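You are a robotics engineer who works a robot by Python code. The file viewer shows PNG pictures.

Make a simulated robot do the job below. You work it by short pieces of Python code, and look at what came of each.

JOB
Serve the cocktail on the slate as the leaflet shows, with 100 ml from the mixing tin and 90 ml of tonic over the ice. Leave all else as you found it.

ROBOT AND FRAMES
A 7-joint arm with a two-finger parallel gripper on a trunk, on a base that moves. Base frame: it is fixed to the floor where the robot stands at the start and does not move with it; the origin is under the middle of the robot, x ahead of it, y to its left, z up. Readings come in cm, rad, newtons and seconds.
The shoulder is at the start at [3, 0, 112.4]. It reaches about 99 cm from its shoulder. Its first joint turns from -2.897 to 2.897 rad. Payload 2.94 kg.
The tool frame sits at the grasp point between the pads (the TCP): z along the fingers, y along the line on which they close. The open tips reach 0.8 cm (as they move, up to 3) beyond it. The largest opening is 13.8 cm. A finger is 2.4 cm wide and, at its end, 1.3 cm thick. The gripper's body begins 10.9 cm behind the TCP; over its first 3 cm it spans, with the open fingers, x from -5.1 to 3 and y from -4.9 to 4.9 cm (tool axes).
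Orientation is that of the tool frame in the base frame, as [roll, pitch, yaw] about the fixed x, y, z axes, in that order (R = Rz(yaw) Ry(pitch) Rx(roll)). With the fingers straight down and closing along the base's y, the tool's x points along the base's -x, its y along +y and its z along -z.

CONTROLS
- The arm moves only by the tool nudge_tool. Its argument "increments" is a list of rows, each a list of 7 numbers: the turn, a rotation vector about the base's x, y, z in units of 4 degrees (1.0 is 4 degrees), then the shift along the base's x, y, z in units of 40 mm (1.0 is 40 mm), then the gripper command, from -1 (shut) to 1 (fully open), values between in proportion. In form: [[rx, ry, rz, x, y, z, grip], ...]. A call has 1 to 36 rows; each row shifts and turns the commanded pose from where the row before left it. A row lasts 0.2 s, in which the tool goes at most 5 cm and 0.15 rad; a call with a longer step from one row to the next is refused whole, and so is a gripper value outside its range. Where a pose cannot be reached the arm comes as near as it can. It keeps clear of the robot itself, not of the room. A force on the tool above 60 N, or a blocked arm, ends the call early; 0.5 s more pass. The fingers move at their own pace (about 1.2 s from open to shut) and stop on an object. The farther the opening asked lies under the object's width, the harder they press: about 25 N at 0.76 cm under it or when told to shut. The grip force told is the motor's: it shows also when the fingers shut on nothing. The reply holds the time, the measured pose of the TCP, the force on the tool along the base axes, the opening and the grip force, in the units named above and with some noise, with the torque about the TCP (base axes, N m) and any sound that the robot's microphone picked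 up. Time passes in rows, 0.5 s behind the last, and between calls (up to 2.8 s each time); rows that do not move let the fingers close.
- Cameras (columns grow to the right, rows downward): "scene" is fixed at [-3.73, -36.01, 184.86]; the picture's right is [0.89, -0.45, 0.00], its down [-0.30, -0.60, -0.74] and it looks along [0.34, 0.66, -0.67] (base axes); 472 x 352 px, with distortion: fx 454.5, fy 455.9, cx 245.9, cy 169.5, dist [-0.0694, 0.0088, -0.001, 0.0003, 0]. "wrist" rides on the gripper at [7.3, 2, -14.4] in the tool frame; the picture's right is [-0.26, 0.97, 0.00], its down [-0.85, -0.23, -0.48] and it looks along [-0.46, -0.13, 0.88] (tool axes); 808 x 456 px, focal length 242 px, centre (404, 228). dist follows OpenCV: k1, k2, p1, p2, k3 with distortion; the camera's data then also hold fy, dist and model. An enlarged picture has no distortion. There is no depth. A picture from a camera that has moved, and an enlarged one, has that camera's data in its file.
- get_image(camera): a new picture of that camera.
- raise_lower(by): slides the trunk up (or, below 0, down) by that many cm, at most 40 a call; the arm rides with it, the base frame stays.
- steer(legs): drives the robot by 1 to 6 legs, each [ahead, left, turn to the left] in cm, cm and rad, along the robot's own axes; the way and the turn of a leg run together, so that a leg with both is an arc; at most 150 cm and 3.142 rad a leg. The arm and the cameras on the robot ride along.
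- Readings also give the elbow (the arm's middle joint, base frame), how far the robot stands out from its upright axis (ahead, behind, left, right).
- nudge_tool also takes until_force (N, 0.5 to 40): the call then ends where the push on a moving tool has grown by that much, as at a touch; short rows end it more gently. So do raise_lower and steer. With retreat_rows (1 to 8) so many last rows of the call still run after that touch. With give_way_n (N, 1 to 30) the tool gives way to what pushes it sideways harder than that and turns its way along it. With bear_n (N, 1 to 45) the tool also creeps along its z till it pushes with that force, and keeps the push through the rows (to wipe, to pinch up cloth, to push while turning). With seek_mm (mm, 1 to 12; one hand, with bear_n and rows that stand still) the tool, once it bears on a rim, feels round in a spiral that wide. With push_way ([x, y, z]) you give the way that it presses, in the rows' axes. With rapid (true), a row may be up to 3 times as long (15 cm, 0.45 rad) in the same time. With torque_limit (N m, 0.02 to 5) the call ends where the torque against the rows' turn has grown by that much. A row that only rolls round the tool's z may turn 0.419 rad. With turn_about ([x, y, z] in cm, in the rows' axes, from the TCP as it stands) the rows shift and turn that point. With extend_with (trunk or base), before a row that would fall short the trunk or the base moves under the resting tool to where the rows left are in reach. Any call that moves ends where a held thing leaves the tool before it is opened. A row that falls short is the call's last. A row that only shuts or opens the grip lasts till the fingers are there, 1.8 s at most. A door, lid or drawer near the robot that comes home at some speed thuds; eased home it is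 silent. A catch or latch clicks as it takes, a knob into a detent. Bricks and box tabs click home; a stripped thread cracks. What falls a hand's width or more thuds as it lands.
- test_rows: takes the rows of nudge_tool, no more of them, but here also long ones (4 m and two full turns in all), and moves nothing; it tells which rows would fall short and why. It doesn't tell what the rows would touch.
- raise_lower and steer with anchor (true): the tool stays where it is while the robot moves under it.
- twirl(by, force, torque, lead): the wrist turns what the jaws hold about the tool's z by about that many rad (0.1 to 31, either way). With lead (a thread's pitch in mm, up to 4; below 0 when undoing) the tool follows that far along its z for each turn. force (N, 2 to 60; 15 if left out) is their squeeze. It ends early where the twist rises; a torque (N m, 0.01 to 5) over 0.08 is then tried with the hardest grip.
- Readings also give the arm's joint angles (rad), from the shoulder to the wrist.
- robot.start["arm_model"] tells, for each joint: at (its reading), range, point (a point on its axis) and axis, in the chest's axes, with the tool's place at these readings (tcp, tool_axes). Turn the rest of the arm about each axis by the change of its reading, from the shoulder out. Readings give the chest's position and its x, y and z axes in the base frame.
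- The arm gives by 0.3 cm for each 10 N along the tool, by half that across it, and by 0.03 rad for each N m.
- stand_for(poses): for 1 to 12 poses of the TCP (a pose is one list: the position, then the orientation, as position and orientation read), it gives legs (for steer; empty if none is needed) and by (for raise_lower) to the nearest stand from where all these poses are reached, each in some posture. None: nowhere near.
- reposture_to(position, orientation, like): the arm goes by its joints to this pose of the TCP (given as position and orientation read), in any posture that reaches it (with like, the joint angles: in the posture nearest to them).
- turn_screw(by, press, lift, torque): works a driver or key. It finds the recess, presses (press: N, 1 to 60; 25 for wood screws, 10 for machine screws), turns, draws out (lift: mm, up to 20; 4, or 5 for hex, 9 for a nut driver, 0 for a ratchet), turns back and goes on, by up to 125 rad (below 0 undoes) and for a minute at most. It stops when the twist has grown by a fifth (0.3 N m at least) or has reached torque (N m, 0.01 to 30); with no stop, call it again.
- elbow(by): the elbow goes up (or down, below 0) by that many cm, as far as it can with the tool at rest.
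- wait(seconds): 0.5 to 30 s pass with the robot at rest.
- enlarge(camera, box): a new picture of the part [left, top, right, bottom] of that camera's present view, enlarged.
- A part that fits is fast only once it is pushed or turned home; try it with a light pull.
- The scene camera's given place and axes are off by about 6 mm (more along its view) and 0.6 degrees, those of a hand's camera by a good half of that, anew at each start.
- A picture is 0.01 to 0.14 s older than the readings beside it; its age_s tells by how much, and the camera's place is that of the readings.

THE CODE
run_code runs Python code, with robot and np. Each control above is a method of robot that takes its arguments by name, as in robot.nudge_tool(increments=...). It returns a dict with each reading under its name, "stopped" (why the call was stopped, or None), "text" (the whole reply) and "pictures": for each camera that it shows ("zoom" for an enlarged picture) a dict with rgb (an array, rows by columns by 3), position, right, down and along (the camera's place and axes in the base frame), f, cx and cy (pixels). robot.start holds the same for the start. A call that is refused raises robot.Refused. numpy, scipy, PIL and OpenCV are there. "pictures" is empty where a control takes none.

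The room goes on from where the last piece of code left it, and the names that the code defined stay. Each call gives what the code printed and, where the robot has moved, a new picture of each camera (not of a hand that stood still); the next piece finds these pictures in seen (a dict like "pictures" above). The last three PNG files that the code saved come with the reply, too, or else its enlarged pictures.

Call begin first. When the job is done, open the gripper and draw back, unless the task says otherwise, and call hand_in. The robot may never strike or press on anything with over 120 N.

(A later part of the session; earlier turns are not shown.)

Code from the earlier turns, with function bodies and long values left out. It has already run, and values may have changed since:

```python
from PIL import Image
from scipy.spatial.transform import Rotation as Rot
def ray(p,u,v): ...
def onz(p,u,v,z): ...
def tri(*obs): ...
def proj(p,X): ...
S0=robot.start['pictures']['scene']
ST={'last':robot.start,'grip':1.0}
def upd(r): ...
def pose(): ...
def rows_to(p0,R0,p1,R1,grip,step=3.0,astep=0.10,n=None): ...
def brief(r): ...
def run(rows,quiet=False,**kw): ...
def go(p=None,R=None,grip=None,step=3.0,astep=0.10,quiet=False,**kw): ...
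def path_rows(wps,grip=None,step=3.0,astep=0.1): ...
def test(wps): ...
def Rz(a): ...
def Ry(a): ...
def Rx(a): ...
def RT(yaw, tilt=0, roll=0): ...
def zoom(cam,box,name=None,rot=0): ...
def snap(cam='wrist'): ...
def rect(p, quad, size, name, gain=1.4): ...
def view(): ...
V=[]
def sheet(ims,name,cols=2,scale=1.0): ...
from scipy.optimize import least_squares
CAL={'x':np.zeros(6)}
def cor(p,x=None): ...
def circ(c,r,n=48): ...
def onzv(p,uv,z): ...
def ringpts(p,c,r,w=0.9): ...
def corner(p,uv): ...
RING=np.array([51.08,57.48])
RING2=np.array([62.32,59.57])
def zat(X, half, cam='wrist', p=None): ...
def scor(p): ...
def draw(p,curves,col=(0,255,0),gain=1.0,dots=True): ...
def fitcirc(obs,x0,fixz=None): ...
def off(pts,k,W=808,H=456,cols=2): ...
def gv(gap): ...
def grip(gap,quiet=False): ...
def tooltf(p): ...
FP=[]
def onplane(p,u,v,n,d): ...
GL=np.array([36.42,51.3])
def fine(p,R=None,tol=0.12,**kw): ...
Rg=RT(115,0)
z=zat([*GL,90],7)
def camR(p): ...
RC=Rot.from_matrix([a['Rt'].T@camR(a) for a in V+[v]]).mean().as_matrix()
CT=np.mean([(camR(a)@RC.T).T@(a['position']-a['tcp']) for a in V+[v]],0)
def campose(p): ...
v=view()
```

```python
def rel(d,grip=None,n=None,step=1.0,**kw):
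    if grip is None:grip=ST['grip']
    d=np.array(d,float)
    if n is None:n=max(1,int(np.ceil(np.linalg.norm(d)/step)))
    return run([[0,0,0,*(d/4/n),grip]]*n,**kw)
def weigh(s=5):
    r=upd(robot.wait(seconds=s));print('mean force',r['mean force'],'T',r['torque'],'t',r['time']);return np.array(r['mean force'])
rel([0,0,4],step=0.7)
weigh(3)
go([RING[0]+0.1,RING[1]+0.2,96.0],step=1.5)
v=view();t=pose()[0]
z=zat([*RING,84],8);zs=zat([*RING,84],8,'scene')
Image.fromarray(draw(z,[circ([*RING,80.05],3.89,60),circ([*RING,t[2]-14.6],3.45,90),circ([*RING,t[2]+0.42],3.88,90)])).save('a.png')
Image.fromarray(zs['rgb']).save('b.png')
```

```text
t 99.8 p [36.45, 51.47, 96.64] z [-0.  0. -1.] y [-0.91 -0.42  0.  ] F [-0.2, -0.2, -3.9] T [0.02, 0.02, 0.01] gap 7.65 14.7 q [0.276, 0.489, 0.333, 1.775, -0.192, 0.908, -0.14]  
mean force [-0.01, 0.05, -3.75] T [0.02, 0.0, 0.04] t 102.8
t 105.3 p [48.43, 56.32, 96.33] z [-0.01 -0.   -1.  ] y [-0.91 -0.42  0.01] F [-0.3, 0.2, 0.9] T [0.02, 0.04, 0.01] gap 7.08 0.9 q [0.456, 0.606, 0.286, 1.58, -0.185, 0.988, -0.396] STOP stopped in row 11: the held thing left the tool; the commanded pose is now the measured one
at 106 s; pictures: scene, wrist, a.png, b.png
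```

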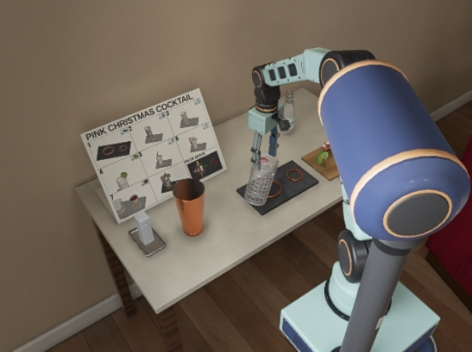

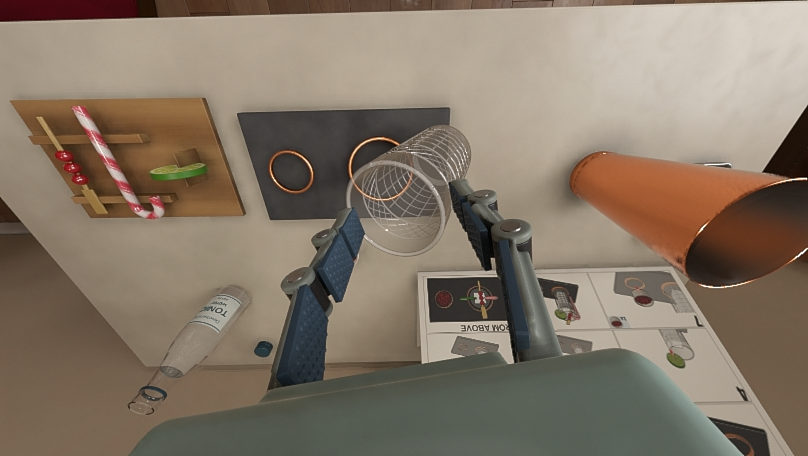

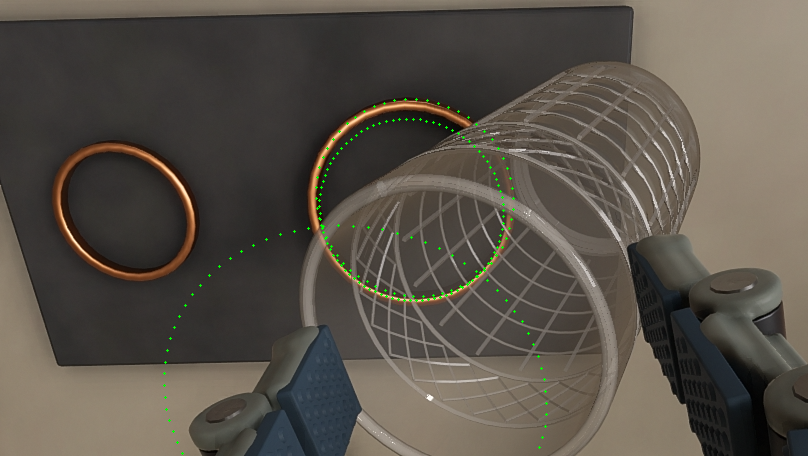

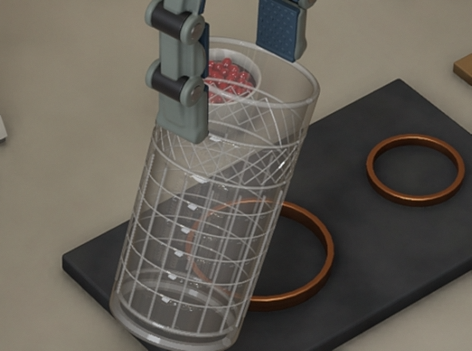

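```python
print(ST['last']['text'])
v=snap();A1=cor(robot.enlarge(camera='wrist',box=[280,110,550,262])['pictures']['zoom'])
A2=robot.enlarge(camera='scene',box=[222,140,312,215])['pictures']['zoom']
Image.fromarray(A1['rgb']).resize((1616,int(A1['rgb'].shape[0]*1616/A1['rgb'].shape[1])),Image.BICUBIC).save('a.png')
print(A1['rgb'].shape,A2['rgb'].shape)
Image.fromarray(A2['rgb']).resize((A2['rgb'].shape[1]*3,A2['rgb'].shape[0]*3),Image.BICUBIC).save('b.png')
```

```text
time: 105.9
position: [48.4, 56.31, 96.32]
orientation: [3.133, 0.0, -1.139]
ft_force: [-0.2, 0.3, 0.4]
mean force: [-0.5, -0.16, 0.19]
torque: [0.0, 0.02, 0.0]
finger_gap: 7.08
gripper_force: 0.5
joint angles: [0.456, 0.606, 0.286, 1.58, -0.185, 0.988, -0.396]
elbow: [49.16, 25.39, 140.01]
trunk travel left (down, up): [-34.4, 10.9]
robot x, y, heading: [43.63, -0.11, 1.727]
stands out: [60.3, 28.3, 29.8, 28.3]
chest position: [43.68, 0.11, 112.44]
chest axes: [[-0.1507, 0.9886, 0.0], [-0.9886, -0.1507, 0.0], [0.0, 0.0, 1.0]]
(456, 808, 3) (351, 472, 3)
at 106 s; pictures: a.png, b.png
```

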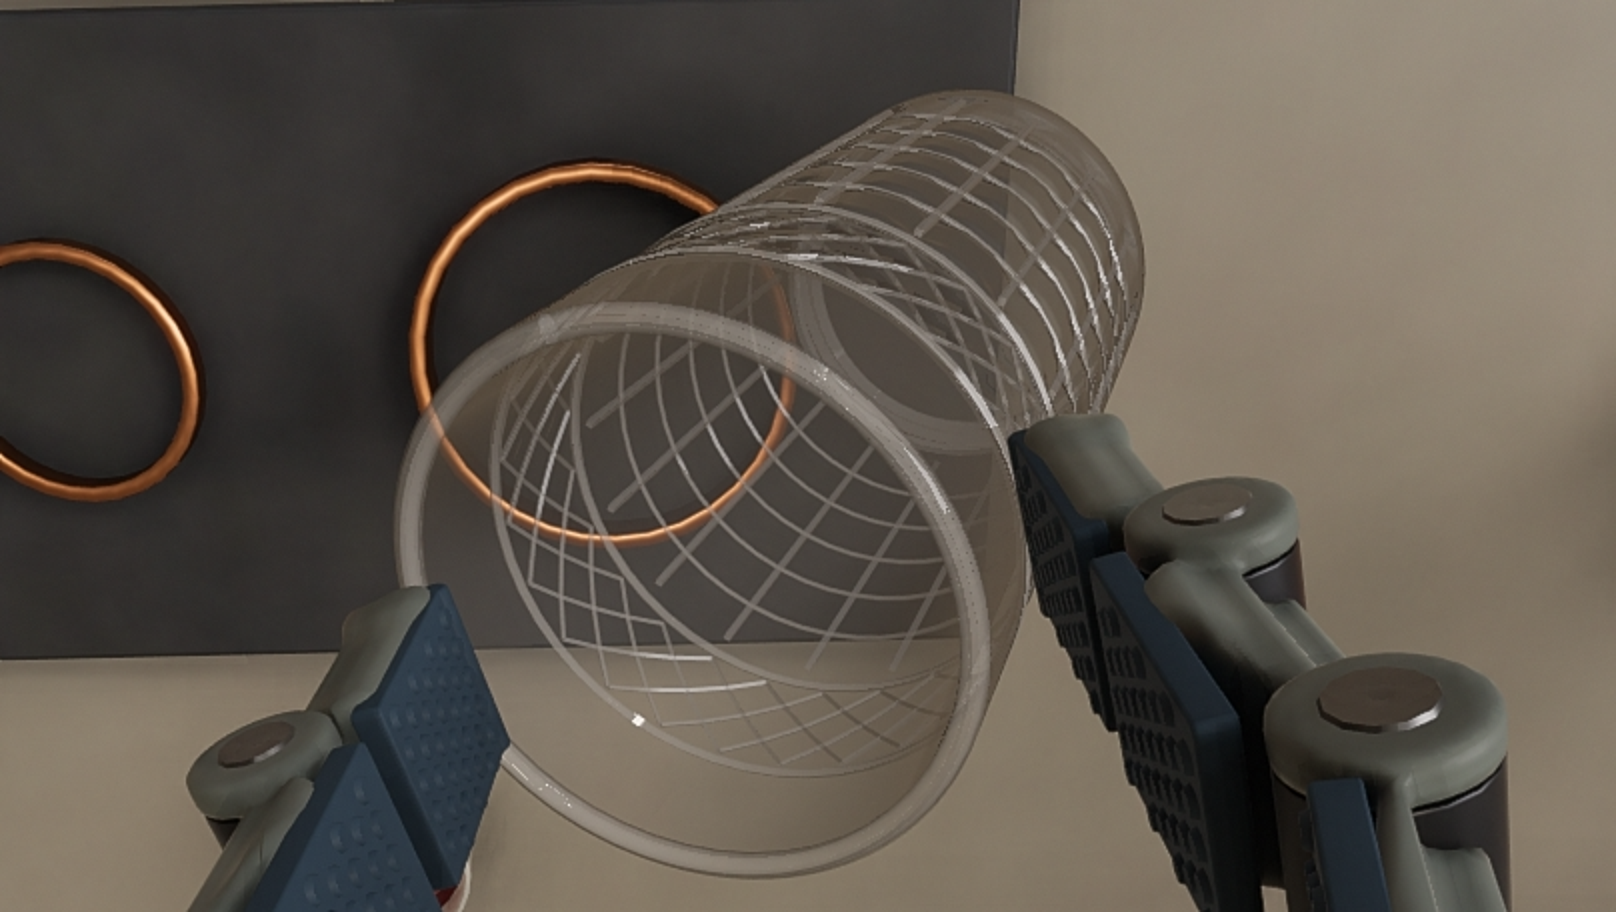

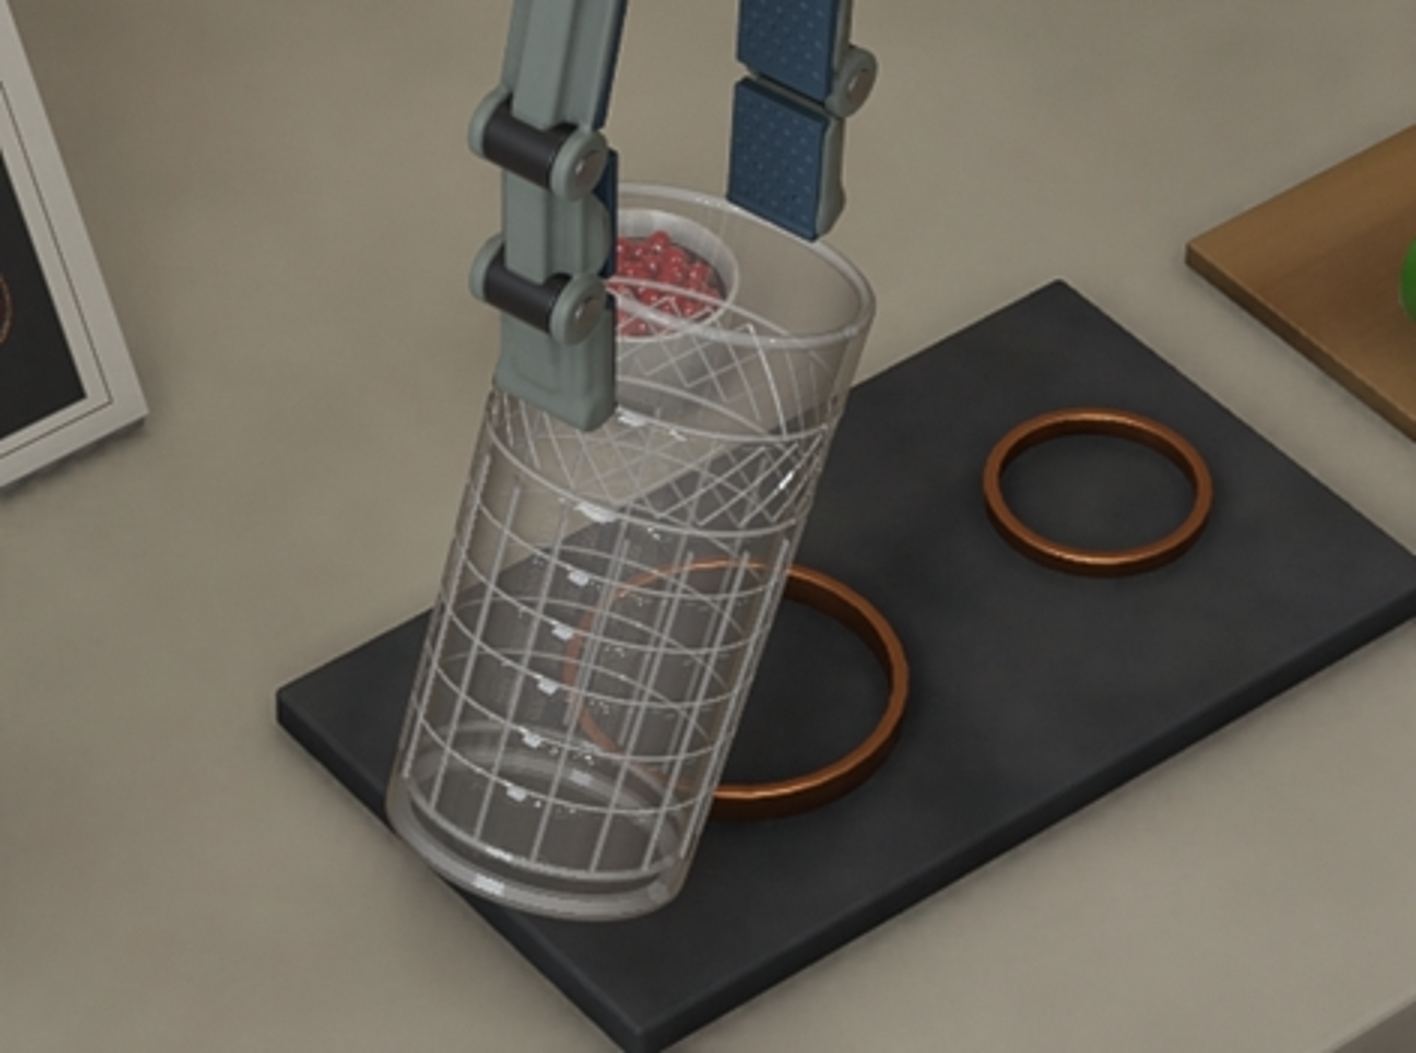

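```python
# calibrate scene camera
Sx=seen['scene']
def u2(p,k):return [((u+0.5)/k-0.5,(v+0.5)/k-0.5) for u,v in p]
def tiltcirc(c,ax,r,n=360):
    ax=np.array(ax,float)/np.linalg.norm(ax);e1=np.cross(ax,[0,1,0.1]);e1/=np.linalg.norm(e1);e2=np.cross(ax,e1)
    a=np.linspace(0,2*np.pi,n,endpoint=False);return np.array(c)+r*(np.cos(a)[:,None]*e1+np.sin(a)[:,None]*e2)
def cdist(p,uv,C):
    P=proj(p,C);Q=np.roll(P,-1,0);out=[]
    for q in np.array(uv,float):
        d=Q-P;t=np.clip(((q-P)*d).sum(1)/((d*d).sum(1)+1e-12),0,1);E=P+d*t[:,None]-q;k=np.argmin((E*E).sum(1))
        out.append(np.sign(d[k,0]*E[k,1]-d[k,1]*E[k,0])*np.linalg.norm(E[k]))
    return np.array(out)
def sres(x):
    p=cor(A2,x);q=cor(S0,x)
    o=list(cdist(p,u2([(902,680),(850,600),(790,571),(770,792),(860,760),(575,660)],3),circ([*RING,80.1],3.89,120)))
    o+=list(cdist(p,u2([(990,487),(1100,413),(1205,490),(1100,560)],3),circ([*RING2,79.85],2.6,120)))
    for X,uv in [([3.01,32.37,78.0],(156,309)),([106.73,51.69,78.0],(407.5,155)),([43.22,73.83,78.3],(227,168))]:
        o+=list(proj(q,X)[0]-uv)
    return np.r_[o,x[:3]/0.01,x[3:]/0.7]
s=least_squares(sres,np.zeros(6));CAL['s']=s.x;print(np.degrees(s.x[:3]),s.x[3:],s.fun)
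rimW=u2([(395,520),(430,405),(650,303),(790,345),(900,425),(960,520),(991,650),(960,770),(880,850),(760,879),(640,850),(560,810)],2)
footW=u2([(970,90),(1050,105),(1115,170),(1145,270)],2)
rimS=u2([(640,183),(700,190),(850,255),(876,300)],3)
footS=u2([(388,825),(440,878),(520,910),(600,921),(660,908)],3)
A2c=scor(A2)
def gres(x):
    ax=np.array([x[3],x[4],1]);ax/=np.linalg.norm(ax);b=x[:3]
    Cr=tiltcirc(b+ax*15.0,ax,3.87,120);Cf=tiltcirc(b+ax*0.12,ax,3.45,120)
    return np.r_[cdist(A1,rimW,Cr),cdist(A1,footW,Cf),cdist(A2c,rimS,Cr),cdist(A2c,footS,Cf)]
s=least_squares(gres,[44,54,80,0.3,0.1]);x=s.x;print(x,s.fun)
ax=np.array([x[3],x[4],1]);ax/=np.linalg.norm(ax);GB=x[:3].copy();GA=ax.copy()
print('tilt',np.degrees(np.arccos(ax[2])),'dir',np.degrees(np.arctan2(ax[1],ax[0])),'rim c',GB+ax*15.0)
Cf=tiltcirc(GB,ax,3.4);print('lowest foot',Cf[np.argmin(Cf[:,2])])
t,R=pose();Cr=tiltcirc(GB+ax*15.0,ax,3.72,24);print(((Cr-t)@R))
for n,uv in dict(sBL=(278,692),sFL=(640,1030),sBR=(1060,280)).items():print(n,onz(A2c,*u2([uv],3)[0],79.2))
```

```text
[ 0.24 -0.28 -0.21] [-0.55 -0.36 -0.51] [-0.12  0.58 -0.03 -0.06 -0.52  0.48 -0.68 -0.92 -0.04 -0.34 -0.47  0.58  0.32 -0.3   0.01  1.91  0.41 -0.48 -0.37 -0.78 -0.52 -0.73]
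[44.07 54.45 80.6   0.38  0.16] [-2.68 -1.12 -0.14  0.2  -1.95 -0.02  0.24  0.08 -1.86 -2.52 -0.16 -1.52  0.56 -1.13  1.26  0.14  1.88  0.88 -0.38 -0.06 -2.08 -2.81 -2.23 -2.21
 -2.06]
tilt 22.38674951097498 dir 23.141966457897773 rim c [49.32 56.69 94.47]
lowest foot [46.97 55.66 79.31]
[[-1.29  2.2   0.53]
 [-0.35  2.42  0.45]
 [ 0.62  2.4   0.47]
 [ 1.55  2.14  0.59]
 [ 2.38  1.68  0.78]
 [ 3.05  1.02  1.05]
 [ 3.51  0.23  1.38]
 [ 3.74 -0.64  1.73]
 [ 3.71 -1.54  2.09]
 [ 3.44 -2.41  2.44]
 [ 2.93 -3.18  2.74]
 [ 2.22 -3.8   2.98]
 [ 1.37 -4.23  3.15]
 [ 0.43 -4.45  3.22]
 [-0.55 -4.43  3.2 ]
 [-1.48 -4.17  3.09]
 [-2.3  -3.7   2.89]
 [-2.97 -3.05  2.62]
 [-3.43 -2.26  2.3 ]
 [-3.66 -1.39  1.94]
 [-3.63 -0.49  1.58]
 [-3.36  0.38  1.24]
 [-2.85  1.15  0.94]
 [-2.15  1.77  0.69]]
sBL [41.55 62.7  79.2 ]
sFL [44.11 49.25 79.2 ]
sBR [65.91 67.28 79.2 ]
at 106 s; pictures: none, as the robot has not moved
```

```python
def tipz(gap):return 2.9-8.3+np.sqrt(8.3**2-(gap/2-1.3)**2)
rows=[[0,0,0,0,0,-0.1/4,gv(g)] for g in (7.5,7.9,8.3,8.7,9.1,9.5)]
r=run(rows)
A1=cor(robot.enlarge(camera='wrist',box=[280,110,550,262])['pictures']['zoom'])
A2=scor(robot.enlarge(camera='scene',box=[222,140,312,215])['pictures']['zoom'])
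Image.fromarray(A1['rgb']).save('a.png');Image.fromarray(A2['rgb']).resize((944,702),Image.BICUBIC).save('b.png')
```

```text
t 107.4 p [48.45, 56.38, 95.74] z [-0.01 -0.01 -1.  ] y [-0.91 -0.42  0.01] F [-1.0, -0.4, 0.9] T [-0.03, 0.02, 0.01] gap 9.55 0.5 q [0.454, 0.618, 0.284, 1.578, -0.185, 0.981, -0.398]
at 107 s; pictures: scene, wrist, a.png, b.png
```

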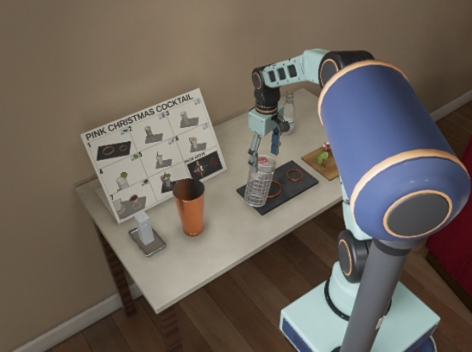

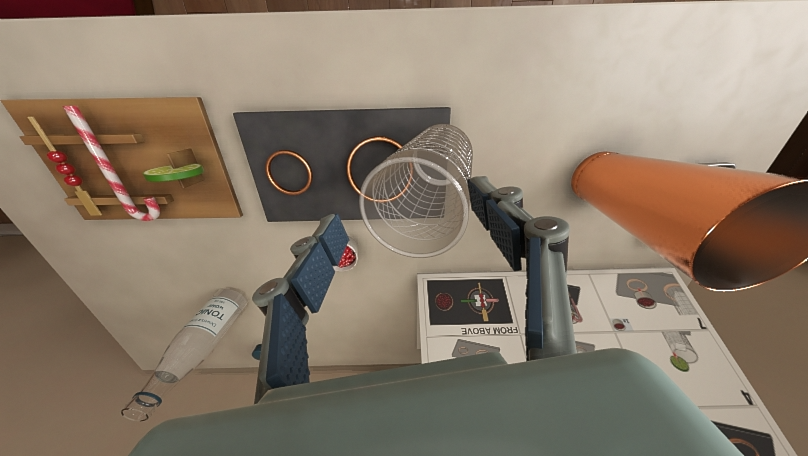

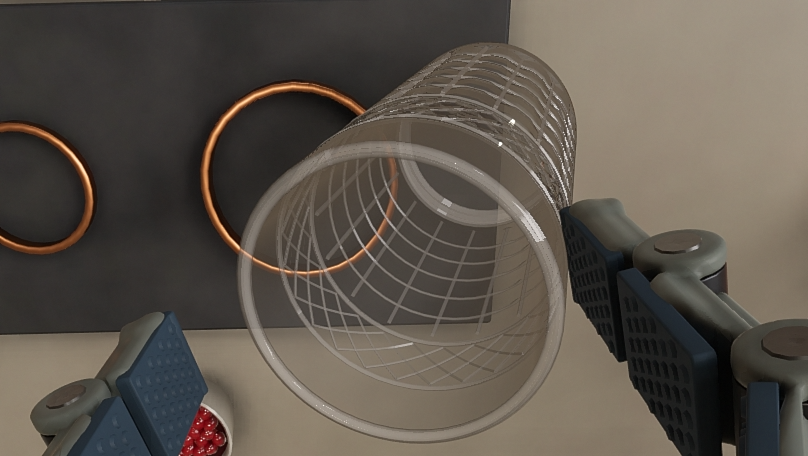

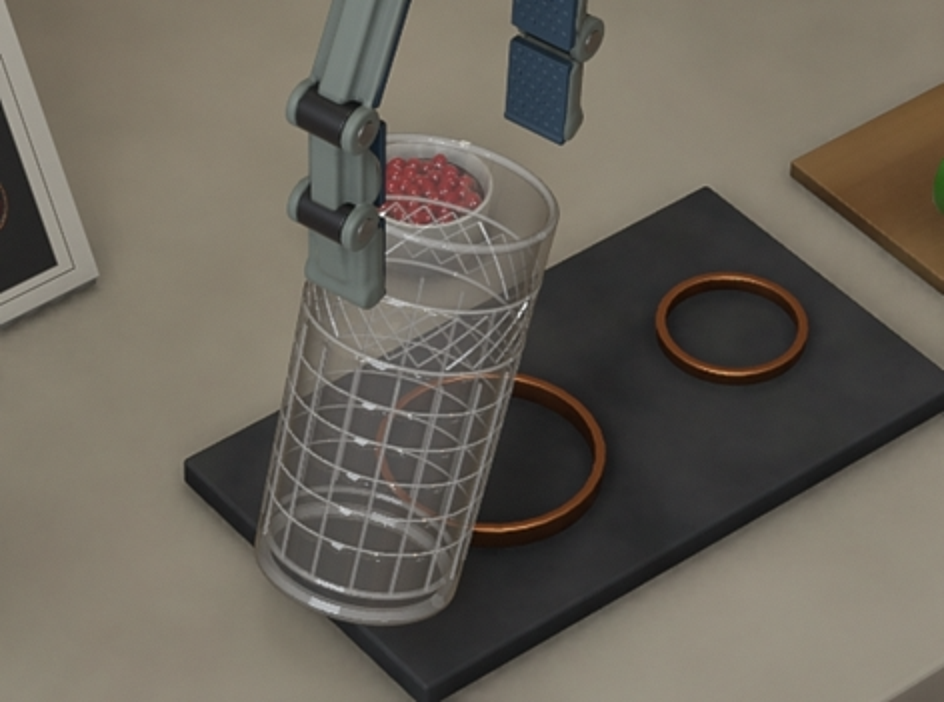

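```python
piv=np.array([46.97,55.66]);dd=np.array([np.cos(np.radians(24)),np.sin(np.radians(24))])
def tcp_for(th,h,gap=9.5):
    a=np.radians(th);lat=-(3.42+3.45+0.028*h)
    s=lat*np.cos(a)+h*np.sin(a);z=-lat*np.sin(a)+h*np.cos(a)
    return np.r_[piv+dd*(s-0.15+gap/2),79.25+z+tipz(gap)]
p0,R0=pose();print(p0,tcp_for(18.2,12.7))
ths=np.linspace(18.2,0,25);hs=np.linspace(12.7,8.6,25)
P=np.array([tcp_for(a,h) for a,h in zip(ths,hs)]);print(P[[0,8,16,24]])
rows=[[0,0,0,*(d/4),gv(9.5)] for d in np.diff(P,axis=0)]
r=run(rows)
A1=cor(robot.enlarge(camera='wrist',box=[280,110,550,330])['pictures']['zoom'])
A2=scor(robot.enlarge(camera='scene',box=[212,140,302,220])['pictures']['zoom'])
c=piv-3.42*dd
Image.fromarray(draw(A1,[circ([*c,94.25],3.88,90),circ([*c,79.25],3.45,90)])).save('a.png');Image.fromarray(draw(A2,[circ([*c,94.25],3.88,40),circ([*c,79.25],3.45,40)])).resize((944,702),Image.BICUBIC).save('b.png')
```

```text
[48.45 56.38 95.74] [48.53 56.35 95.72]
[[48.53 56.35 95.72]
 [46.93 55.64 93.99]
 [45.64 55.07 92.07]
 [44.68 54.64 90.  ]]
t 112.6 p [44.6, 54.62, 90.02] z [-0.01 -0.01 -1.  ] y [-0.91 -0.42  0.01] F [-0.9, -0.7, -0.3] T [-0.01, 0.01, -0.01] gap 9.55 0.0 q [0.379, 0.66, 0.265, 1.698, -0.209, 0.819, -0.304]
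at 113 s; pictures: scene, wrist, a.png, b.png
```

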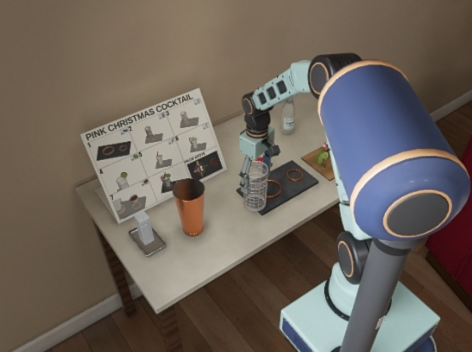

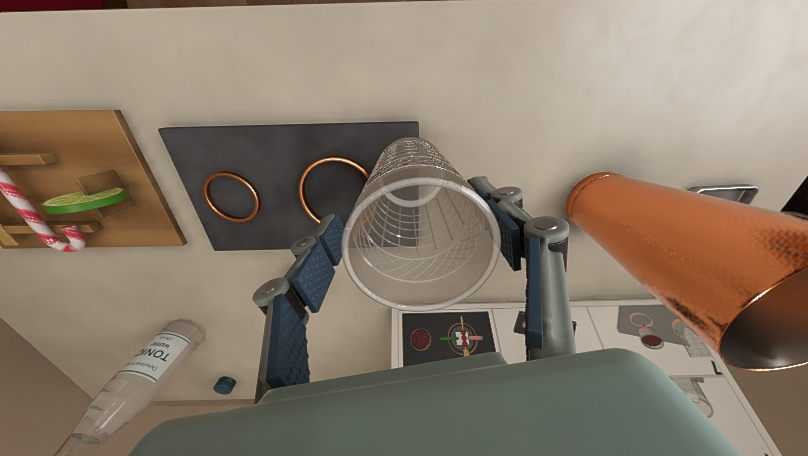

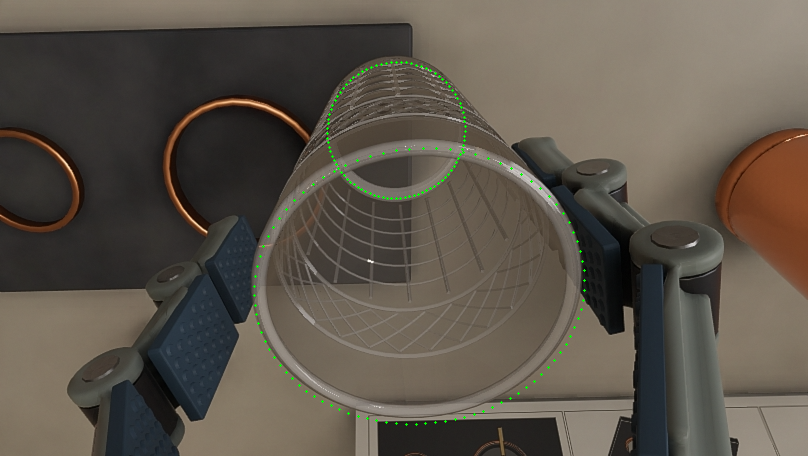

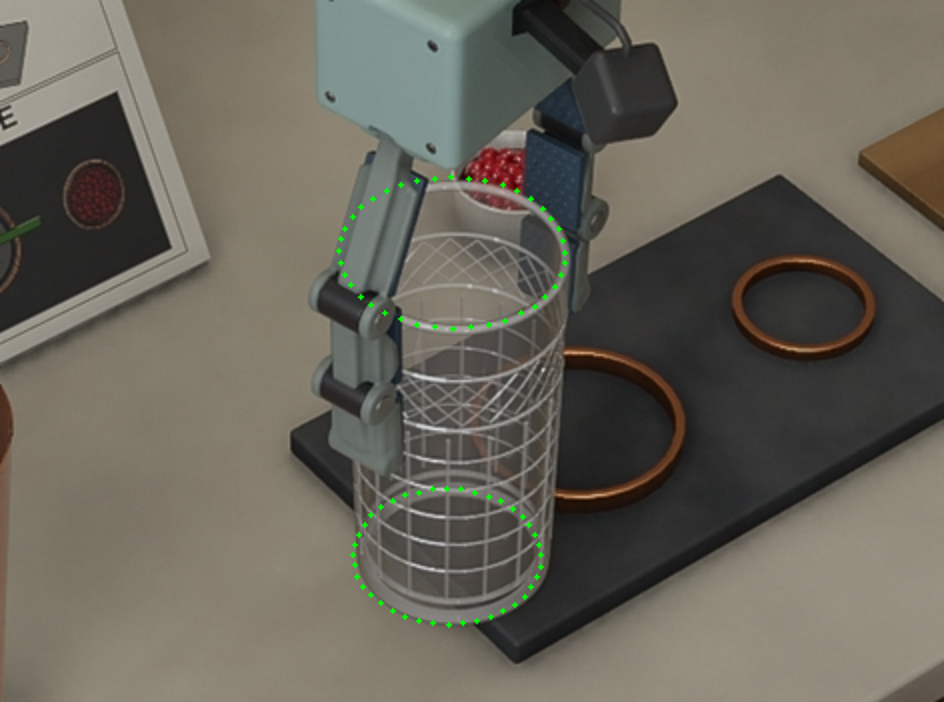

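```python
c,e=fitcirc([(A1,[(253,285),(405,140),(584,265),(400,417)])],[43.9,54.1,94.2,3.87],94.22);print(c,e)
c2,e=fitcirc([(A1,[(398,57),(360,68),(440,72),(395,198)])],[43.9,54.1,79.3,3.45],79.5);print(c2,e)
p0,R0=pose();d=np.r_[c[:2]-p0[:2],0];print(d)
rows=[[0,0,0,*(d/4/4),gv(g)] for g in (9.5,9.5,9.1,8.7)]+[[0,0,0,0,0,0,gv(8.7)]]+[[0,0,0,0,0,0,gv(g)] for g in (8.2,7.7,7.2,6.7,6.0,6.0,6.0)]
r=run(rows)
def gz():
    return robot.enlarge(camera='wrist',box=[300,110,520,330])['pictures']['zoom']
B=[gz()];weigh(1)
rel([0,0,1.0],step=0.25);B.append(gz());weigh(2);B.append(gz());weigh(3);B.append(gz());brief(ST['last'])
sheet(B,'a.png')
```

```text
[43.89 54.08 94.22  3.87] 0.004163950427723817
[43.88 54.11 79.5   3.51] 0.010625166457526657
[-0.71 -0.54  0.  ]
t 115.5 p [43.99, 54.09, 90.13] z [-0. -0. -1.] y [-0.91 -0.42  0.01] F [0.8, 1.7, 0.5] T [0.23, -0.14, 0.01] gap 7.33 24.8 q [0.363, 0.644, 0.262, 1.726, -0.215, 0.801, -0.283]  
mean force [0.87, 2.37, 0.15] T [0.29, -0.15, 0.05] t 116.5
t 117.7 p [43.81, 54.17, 91.1] z [-0.01 -0.01 -1.  ] y [-0.91 -0.42  0.01] F [0.0, 0.5, -3.6] T [0.0, 0.0, -0.02] gap 7.33 24.8 q [0.368, 0.634, 0.271, 1.707, -0.202, 0.838, -0.293]  
mean force [0.09, -0.08, -3.74] T [-0.01, 0.03, -0.02] t 119.7
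mean force [0.03, -0.03, -3.86] T [-0.03, 0.03, 0.03] t 122.7
t 122.7 p [43.82, 54.17, 91.06] z [-0.01 -0.01 -1.  ] y [-0.91 -0.42  0.01] F [0.5, -0.5, -3.9] T [-0.03, 0.03, 0.03] gap 7.33 24.7 q [0.368, 0.634, 0.269, 1.709, -0.204, 0.838, -0.293]
at 123 s; pictures: scene, wrist, a.png
```

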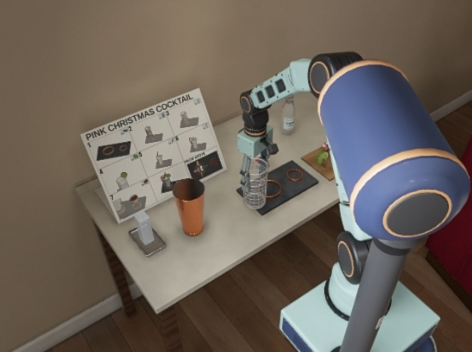

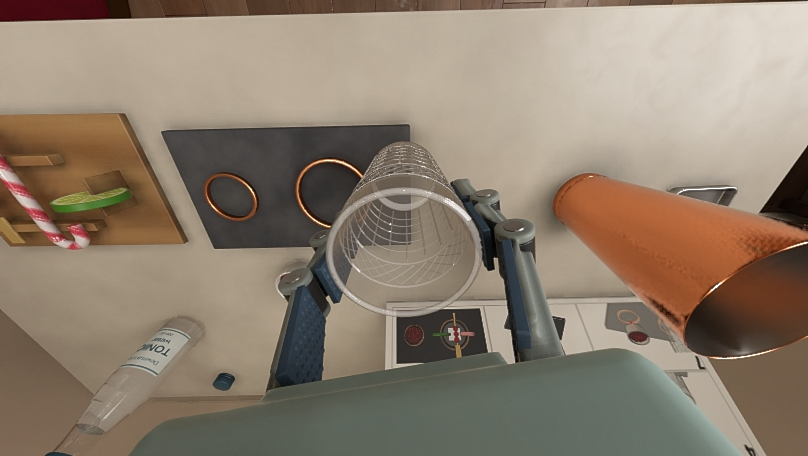

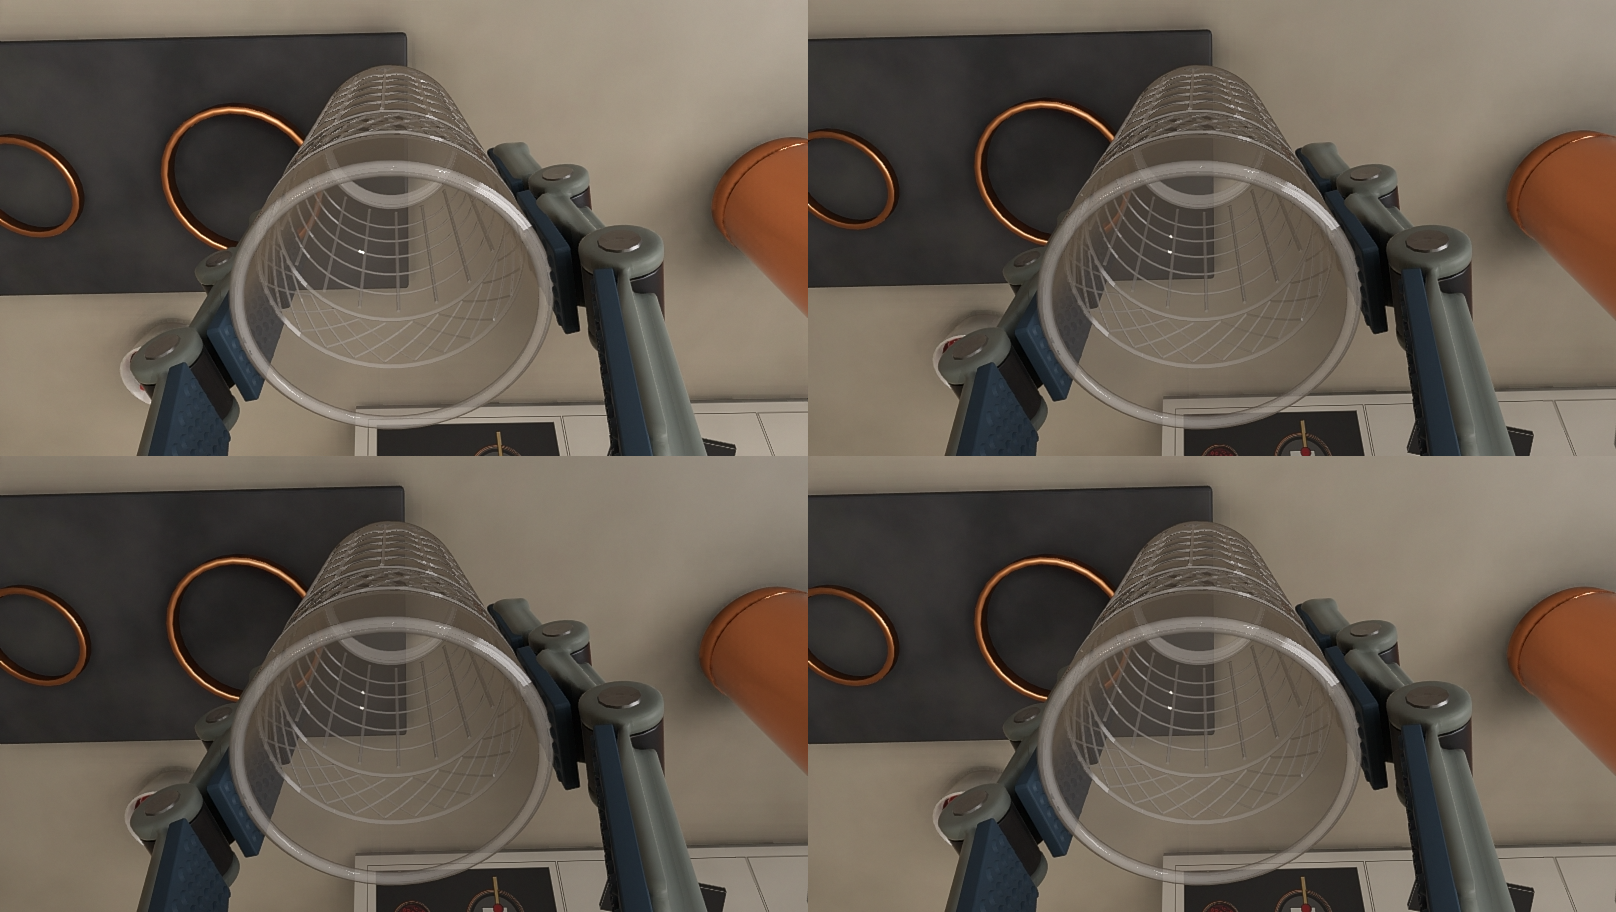

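```python
rel([0,0,1.4],step=0.35,quiet=True)
p0,R0=pose()
r=rel([RING[0]-p0[0]-0.0,RING[1]-p0[1]+0.05,0],step=0.6)
v=view();z=cor(gz());t=pose()[0]
Image.fromarray(draw(z,[circ([*RING,80.05],3.89,60),circ([*RING,t[2]+4.1-14.75],3.51,60),circ([*RING,t[2]+4.1],3.87,90)])).resize((1616,912),Image.BICUBIC).save('a.png')
A2=scor(robot.enlarge(camera='scene',box=[232,140,312,215])['pictures']['zoom'])
Image.fromarray(A2['rgb']).resize((944,702),Image.BICUBIC).save('b.png');print(campose(v)[0],t)
```

```text
t 126.9 p [51.02, 57.32, 92.42] z [-0. -0. -1.] y [-0.91 -0.42  0.01] F [-0.1, -0.2, -3.4] T [0.06, 0.04, -0.02] gap 7.33 24.7 q [0.473, 0.689, 0.255, 1.555, -0.197, 0.927, -0.436]  
[51.   57.2  92.46] [50.99 57.34 92.43]
at 127 s; pictures: scene, wrist, a.png, b.png
```

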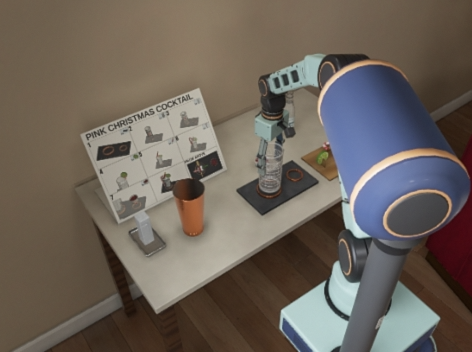

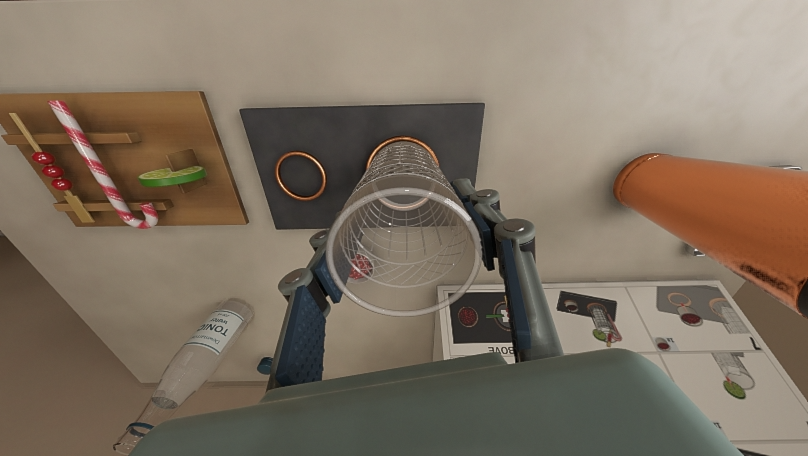

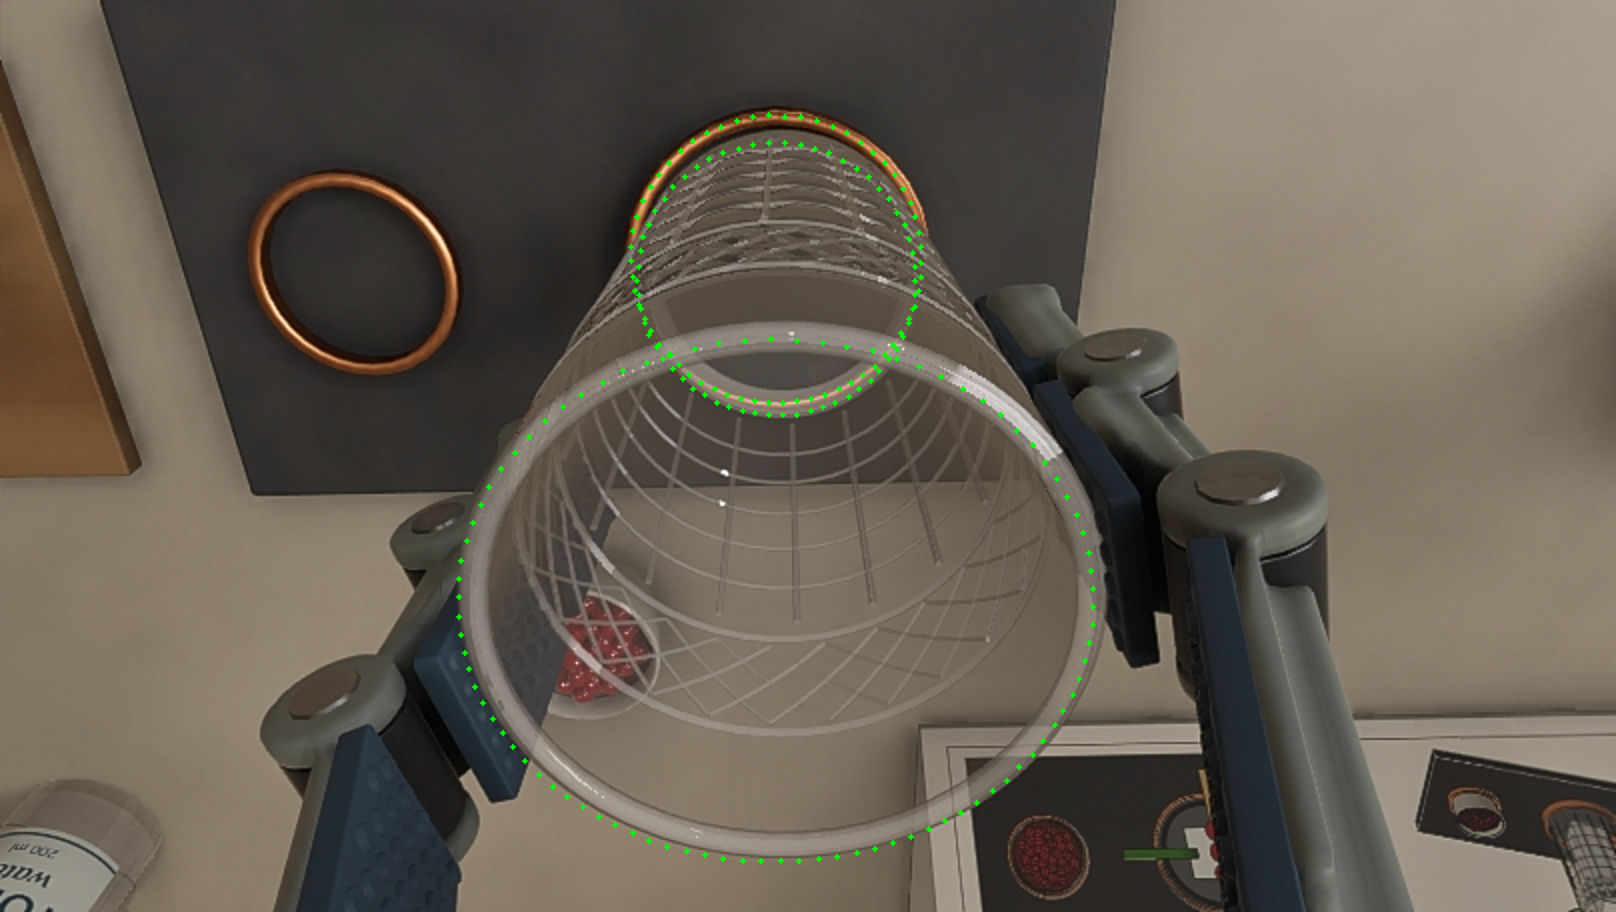

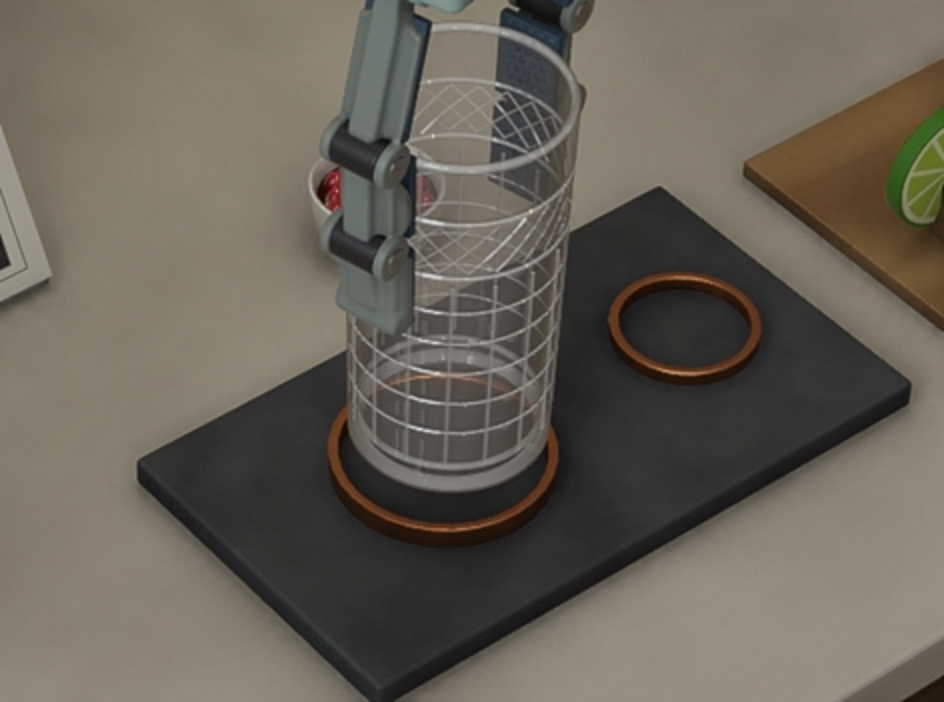

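```python
rel([-0.03,0.22,-0.6],n=3)
r=rel([0,0,-2.3],step=0.15,until_force=4)
weigh(1)
```

```text
t 128.3 p [50.91, 57.61, 91.78] z [-0. -0. -1.] y [-0.91 -0.42  0.01] F [-0.3, 0.4, -3.8] T [0.02, 0.0, 0.01] gap 7.33 24.6 q [0.468, 0.705, 0.251, 1.546, -0.199, 0.92, -0.433]  
t 131.9 p [50.94, 57.58, 90.0] z [-0. -0. -1.] y [-0.91 -0.42  0.01] F [-0.6, -0.3, -2.6] T [0.0, -0.01, -0.04] gap 7.33 24.4 q [0.461, 0.733, 0.243, 1.553, -0.206, 0.885, -0.428] STOP stopped in row 16: the force on the tool changed by as much as was asked; the commanded pose now lies on the row's line, as far along as the tool got
mean force [-0.54, 0.11, -2.76] T [0.07, 0.04, 0.02] t 132.9
at 133 s; pictures: scene, wrist
```

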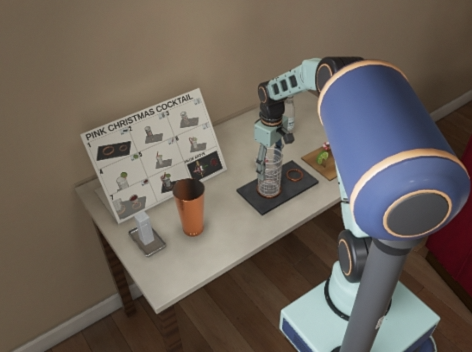

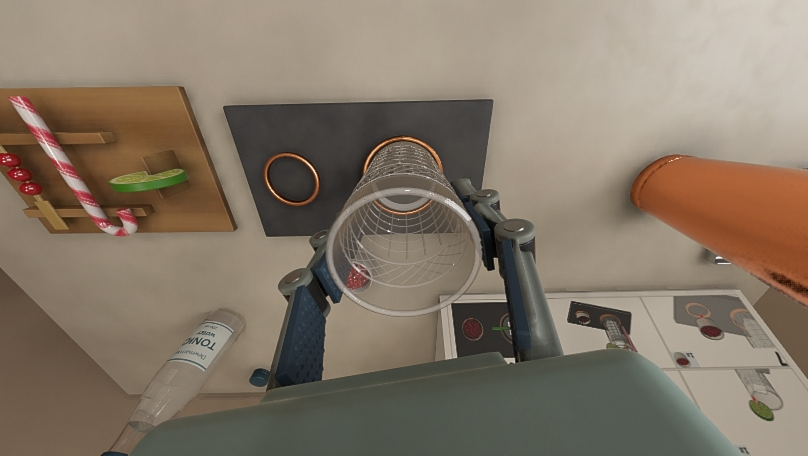

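```python
rel([0,0,-0.06],n=1,quiet=True)
run([[0,0,0,0,0,0,gv(g)] for g in (7.0,7.6,8.2,9.0,10,10)])
rel([0,0,11],step=1.5)
v=view();z=zat([*RING,88],8)
A2=scor(robot.enlarge(camera='scene',box=[232,140,312,215])['pictures']['zoom'])
Image.fromarray(draw(z,[circ([*RING,80.05],3.89,60),circ([*RING,94.22],3.87,90)])).save('a.png')
Image.fromarray(A2['rgb']).resize((944,702),Image.BICUBIC).save('b.png');GZ=z
```

```text
t 135.6 p [51.06, 57.66, 89.78] z [-0.01 -0.01 -1.  ] y [-0.91 -0.42  0.01] F [0.9, 0.6, 0.2] T [0.0, 0.0, 0.01] gap 9.93 0.0 q [0.464, 0.737, 0.244, 1.55, -0.202, 0.887, -0.433]  
t 137.6 p [50.89, 57.42, 100.97] z [-0.01 -0.   -1.  ] y [-0.91 -0.42  0.01] F [0.4, -0.3, -0.1] T [0.01, 0.0, 0.0] gap 9.93 0.1 q [0.476, 0.588, 0.269, 1.459, -0.157, 1.121, -0.464]
at 138 s; pictures: scene, wrist, a.png, b.png
```

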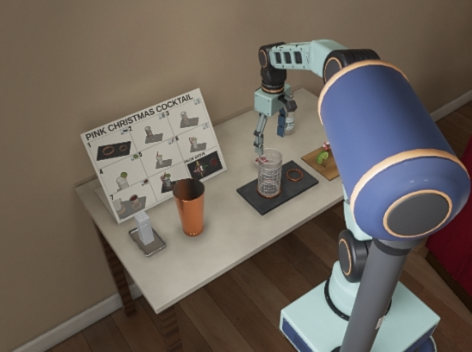

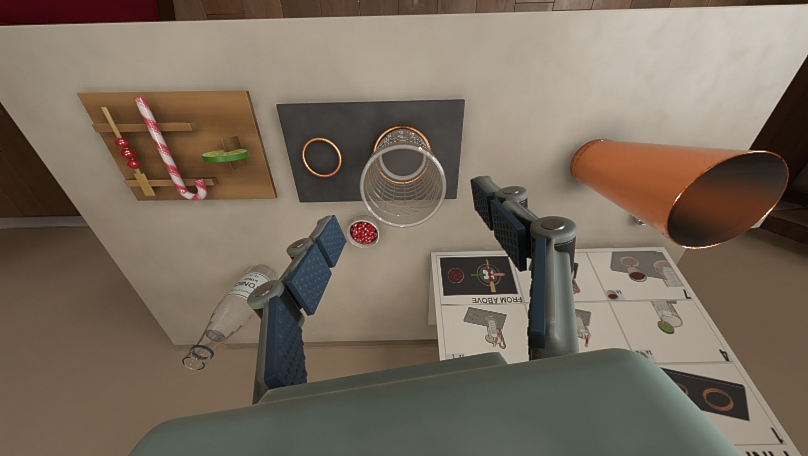

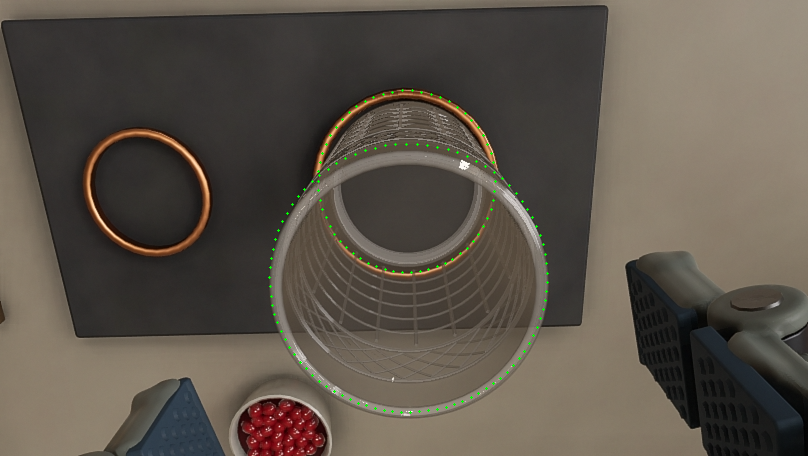

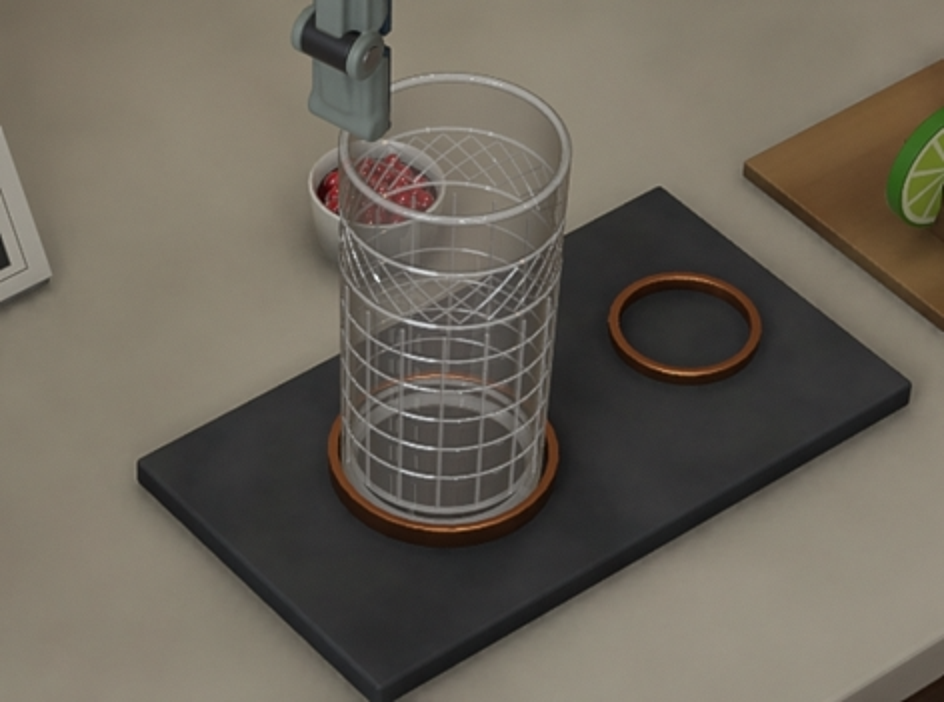

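```python
print(fitcirc([(GZ,[(270,285),(405,151),(548,280),(408,417)])],[51,57.5,94.2,3.87],94.22))
ICE=np.array([8.7,55.5])
go([40,50,106],RT(110,0),quiet=True)
I=[]
for p,R in [([10,46,101],RT(100,10)),([9,57,102],RT(100,0)),([5,50,101],RT(60,5)),([17,53,104],RT(160,0))]:
    t=robot.test_rows(increments=[[float(x) for x in a] for a in path_rows([(p,R)],step=1000,astep=1.0)])
    if 'every row is in reach' not in t['text']:
        print(p,t['text']);continue
    if len(I)==0: go([12,44,106],R,quiet=True)
    go(p,R,step=2);view();I.append(zat([*ICE,85],8))
sheet(I,'a.png')
```

```text
(array([51.03, 57.65, 94.22,  3.88]), 0.009774635954534752)
t 143.2 p [10.01, 46.17, 101.1] z [-0.03  0.17 -0.98] y [-0.98 -0.17  0.  ] F [0.7, 0.0, -0.6] T [0.01, 0.02, 0.02] gap 9.93 0.0 q [-0.243, 0.478, 0.401, 1.672, -0.351, 0.902, 0.771]  
t 145.3 p [8.99, 56.86, 102.03] z [-0. -0. -1.] y [-0.98 -0.18  0.  ] F [1.8, 0.4, -0.9] T [0.02, -0.02, -0.02] gap 9.93 0.1 q [-0.232, 0.864, 0.389, 0.967, -0.297, 1.358, 0.527]  
t 147.8 p [4.94, 50.08, 101.06] z [ 0.05  0.07 -1.  ] y [-0.86  0.51 -0.  ] F [1.1, -0.1, -1.3] T [0.04, 0.04, -0.01] gap 9.93 0.0 q [-0.445, 0.723, 0.215, 1.222, -0.241, 1.197, 1.372]  
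t 152.2 p [16.99, 53.19, 104.03] z [ 0. -0. -1.] y [-0.34 -0.94  0.  ] F [-0.4, 0.2, -0.1] T [-0.02, 0.01, -0.02] gap 9.93 0.0 q [0.058, 0.66, 0.62, 1.353, -0.384, 1.251, -0.485]
at 153 s; pictures: scene, wrist, a.png
```

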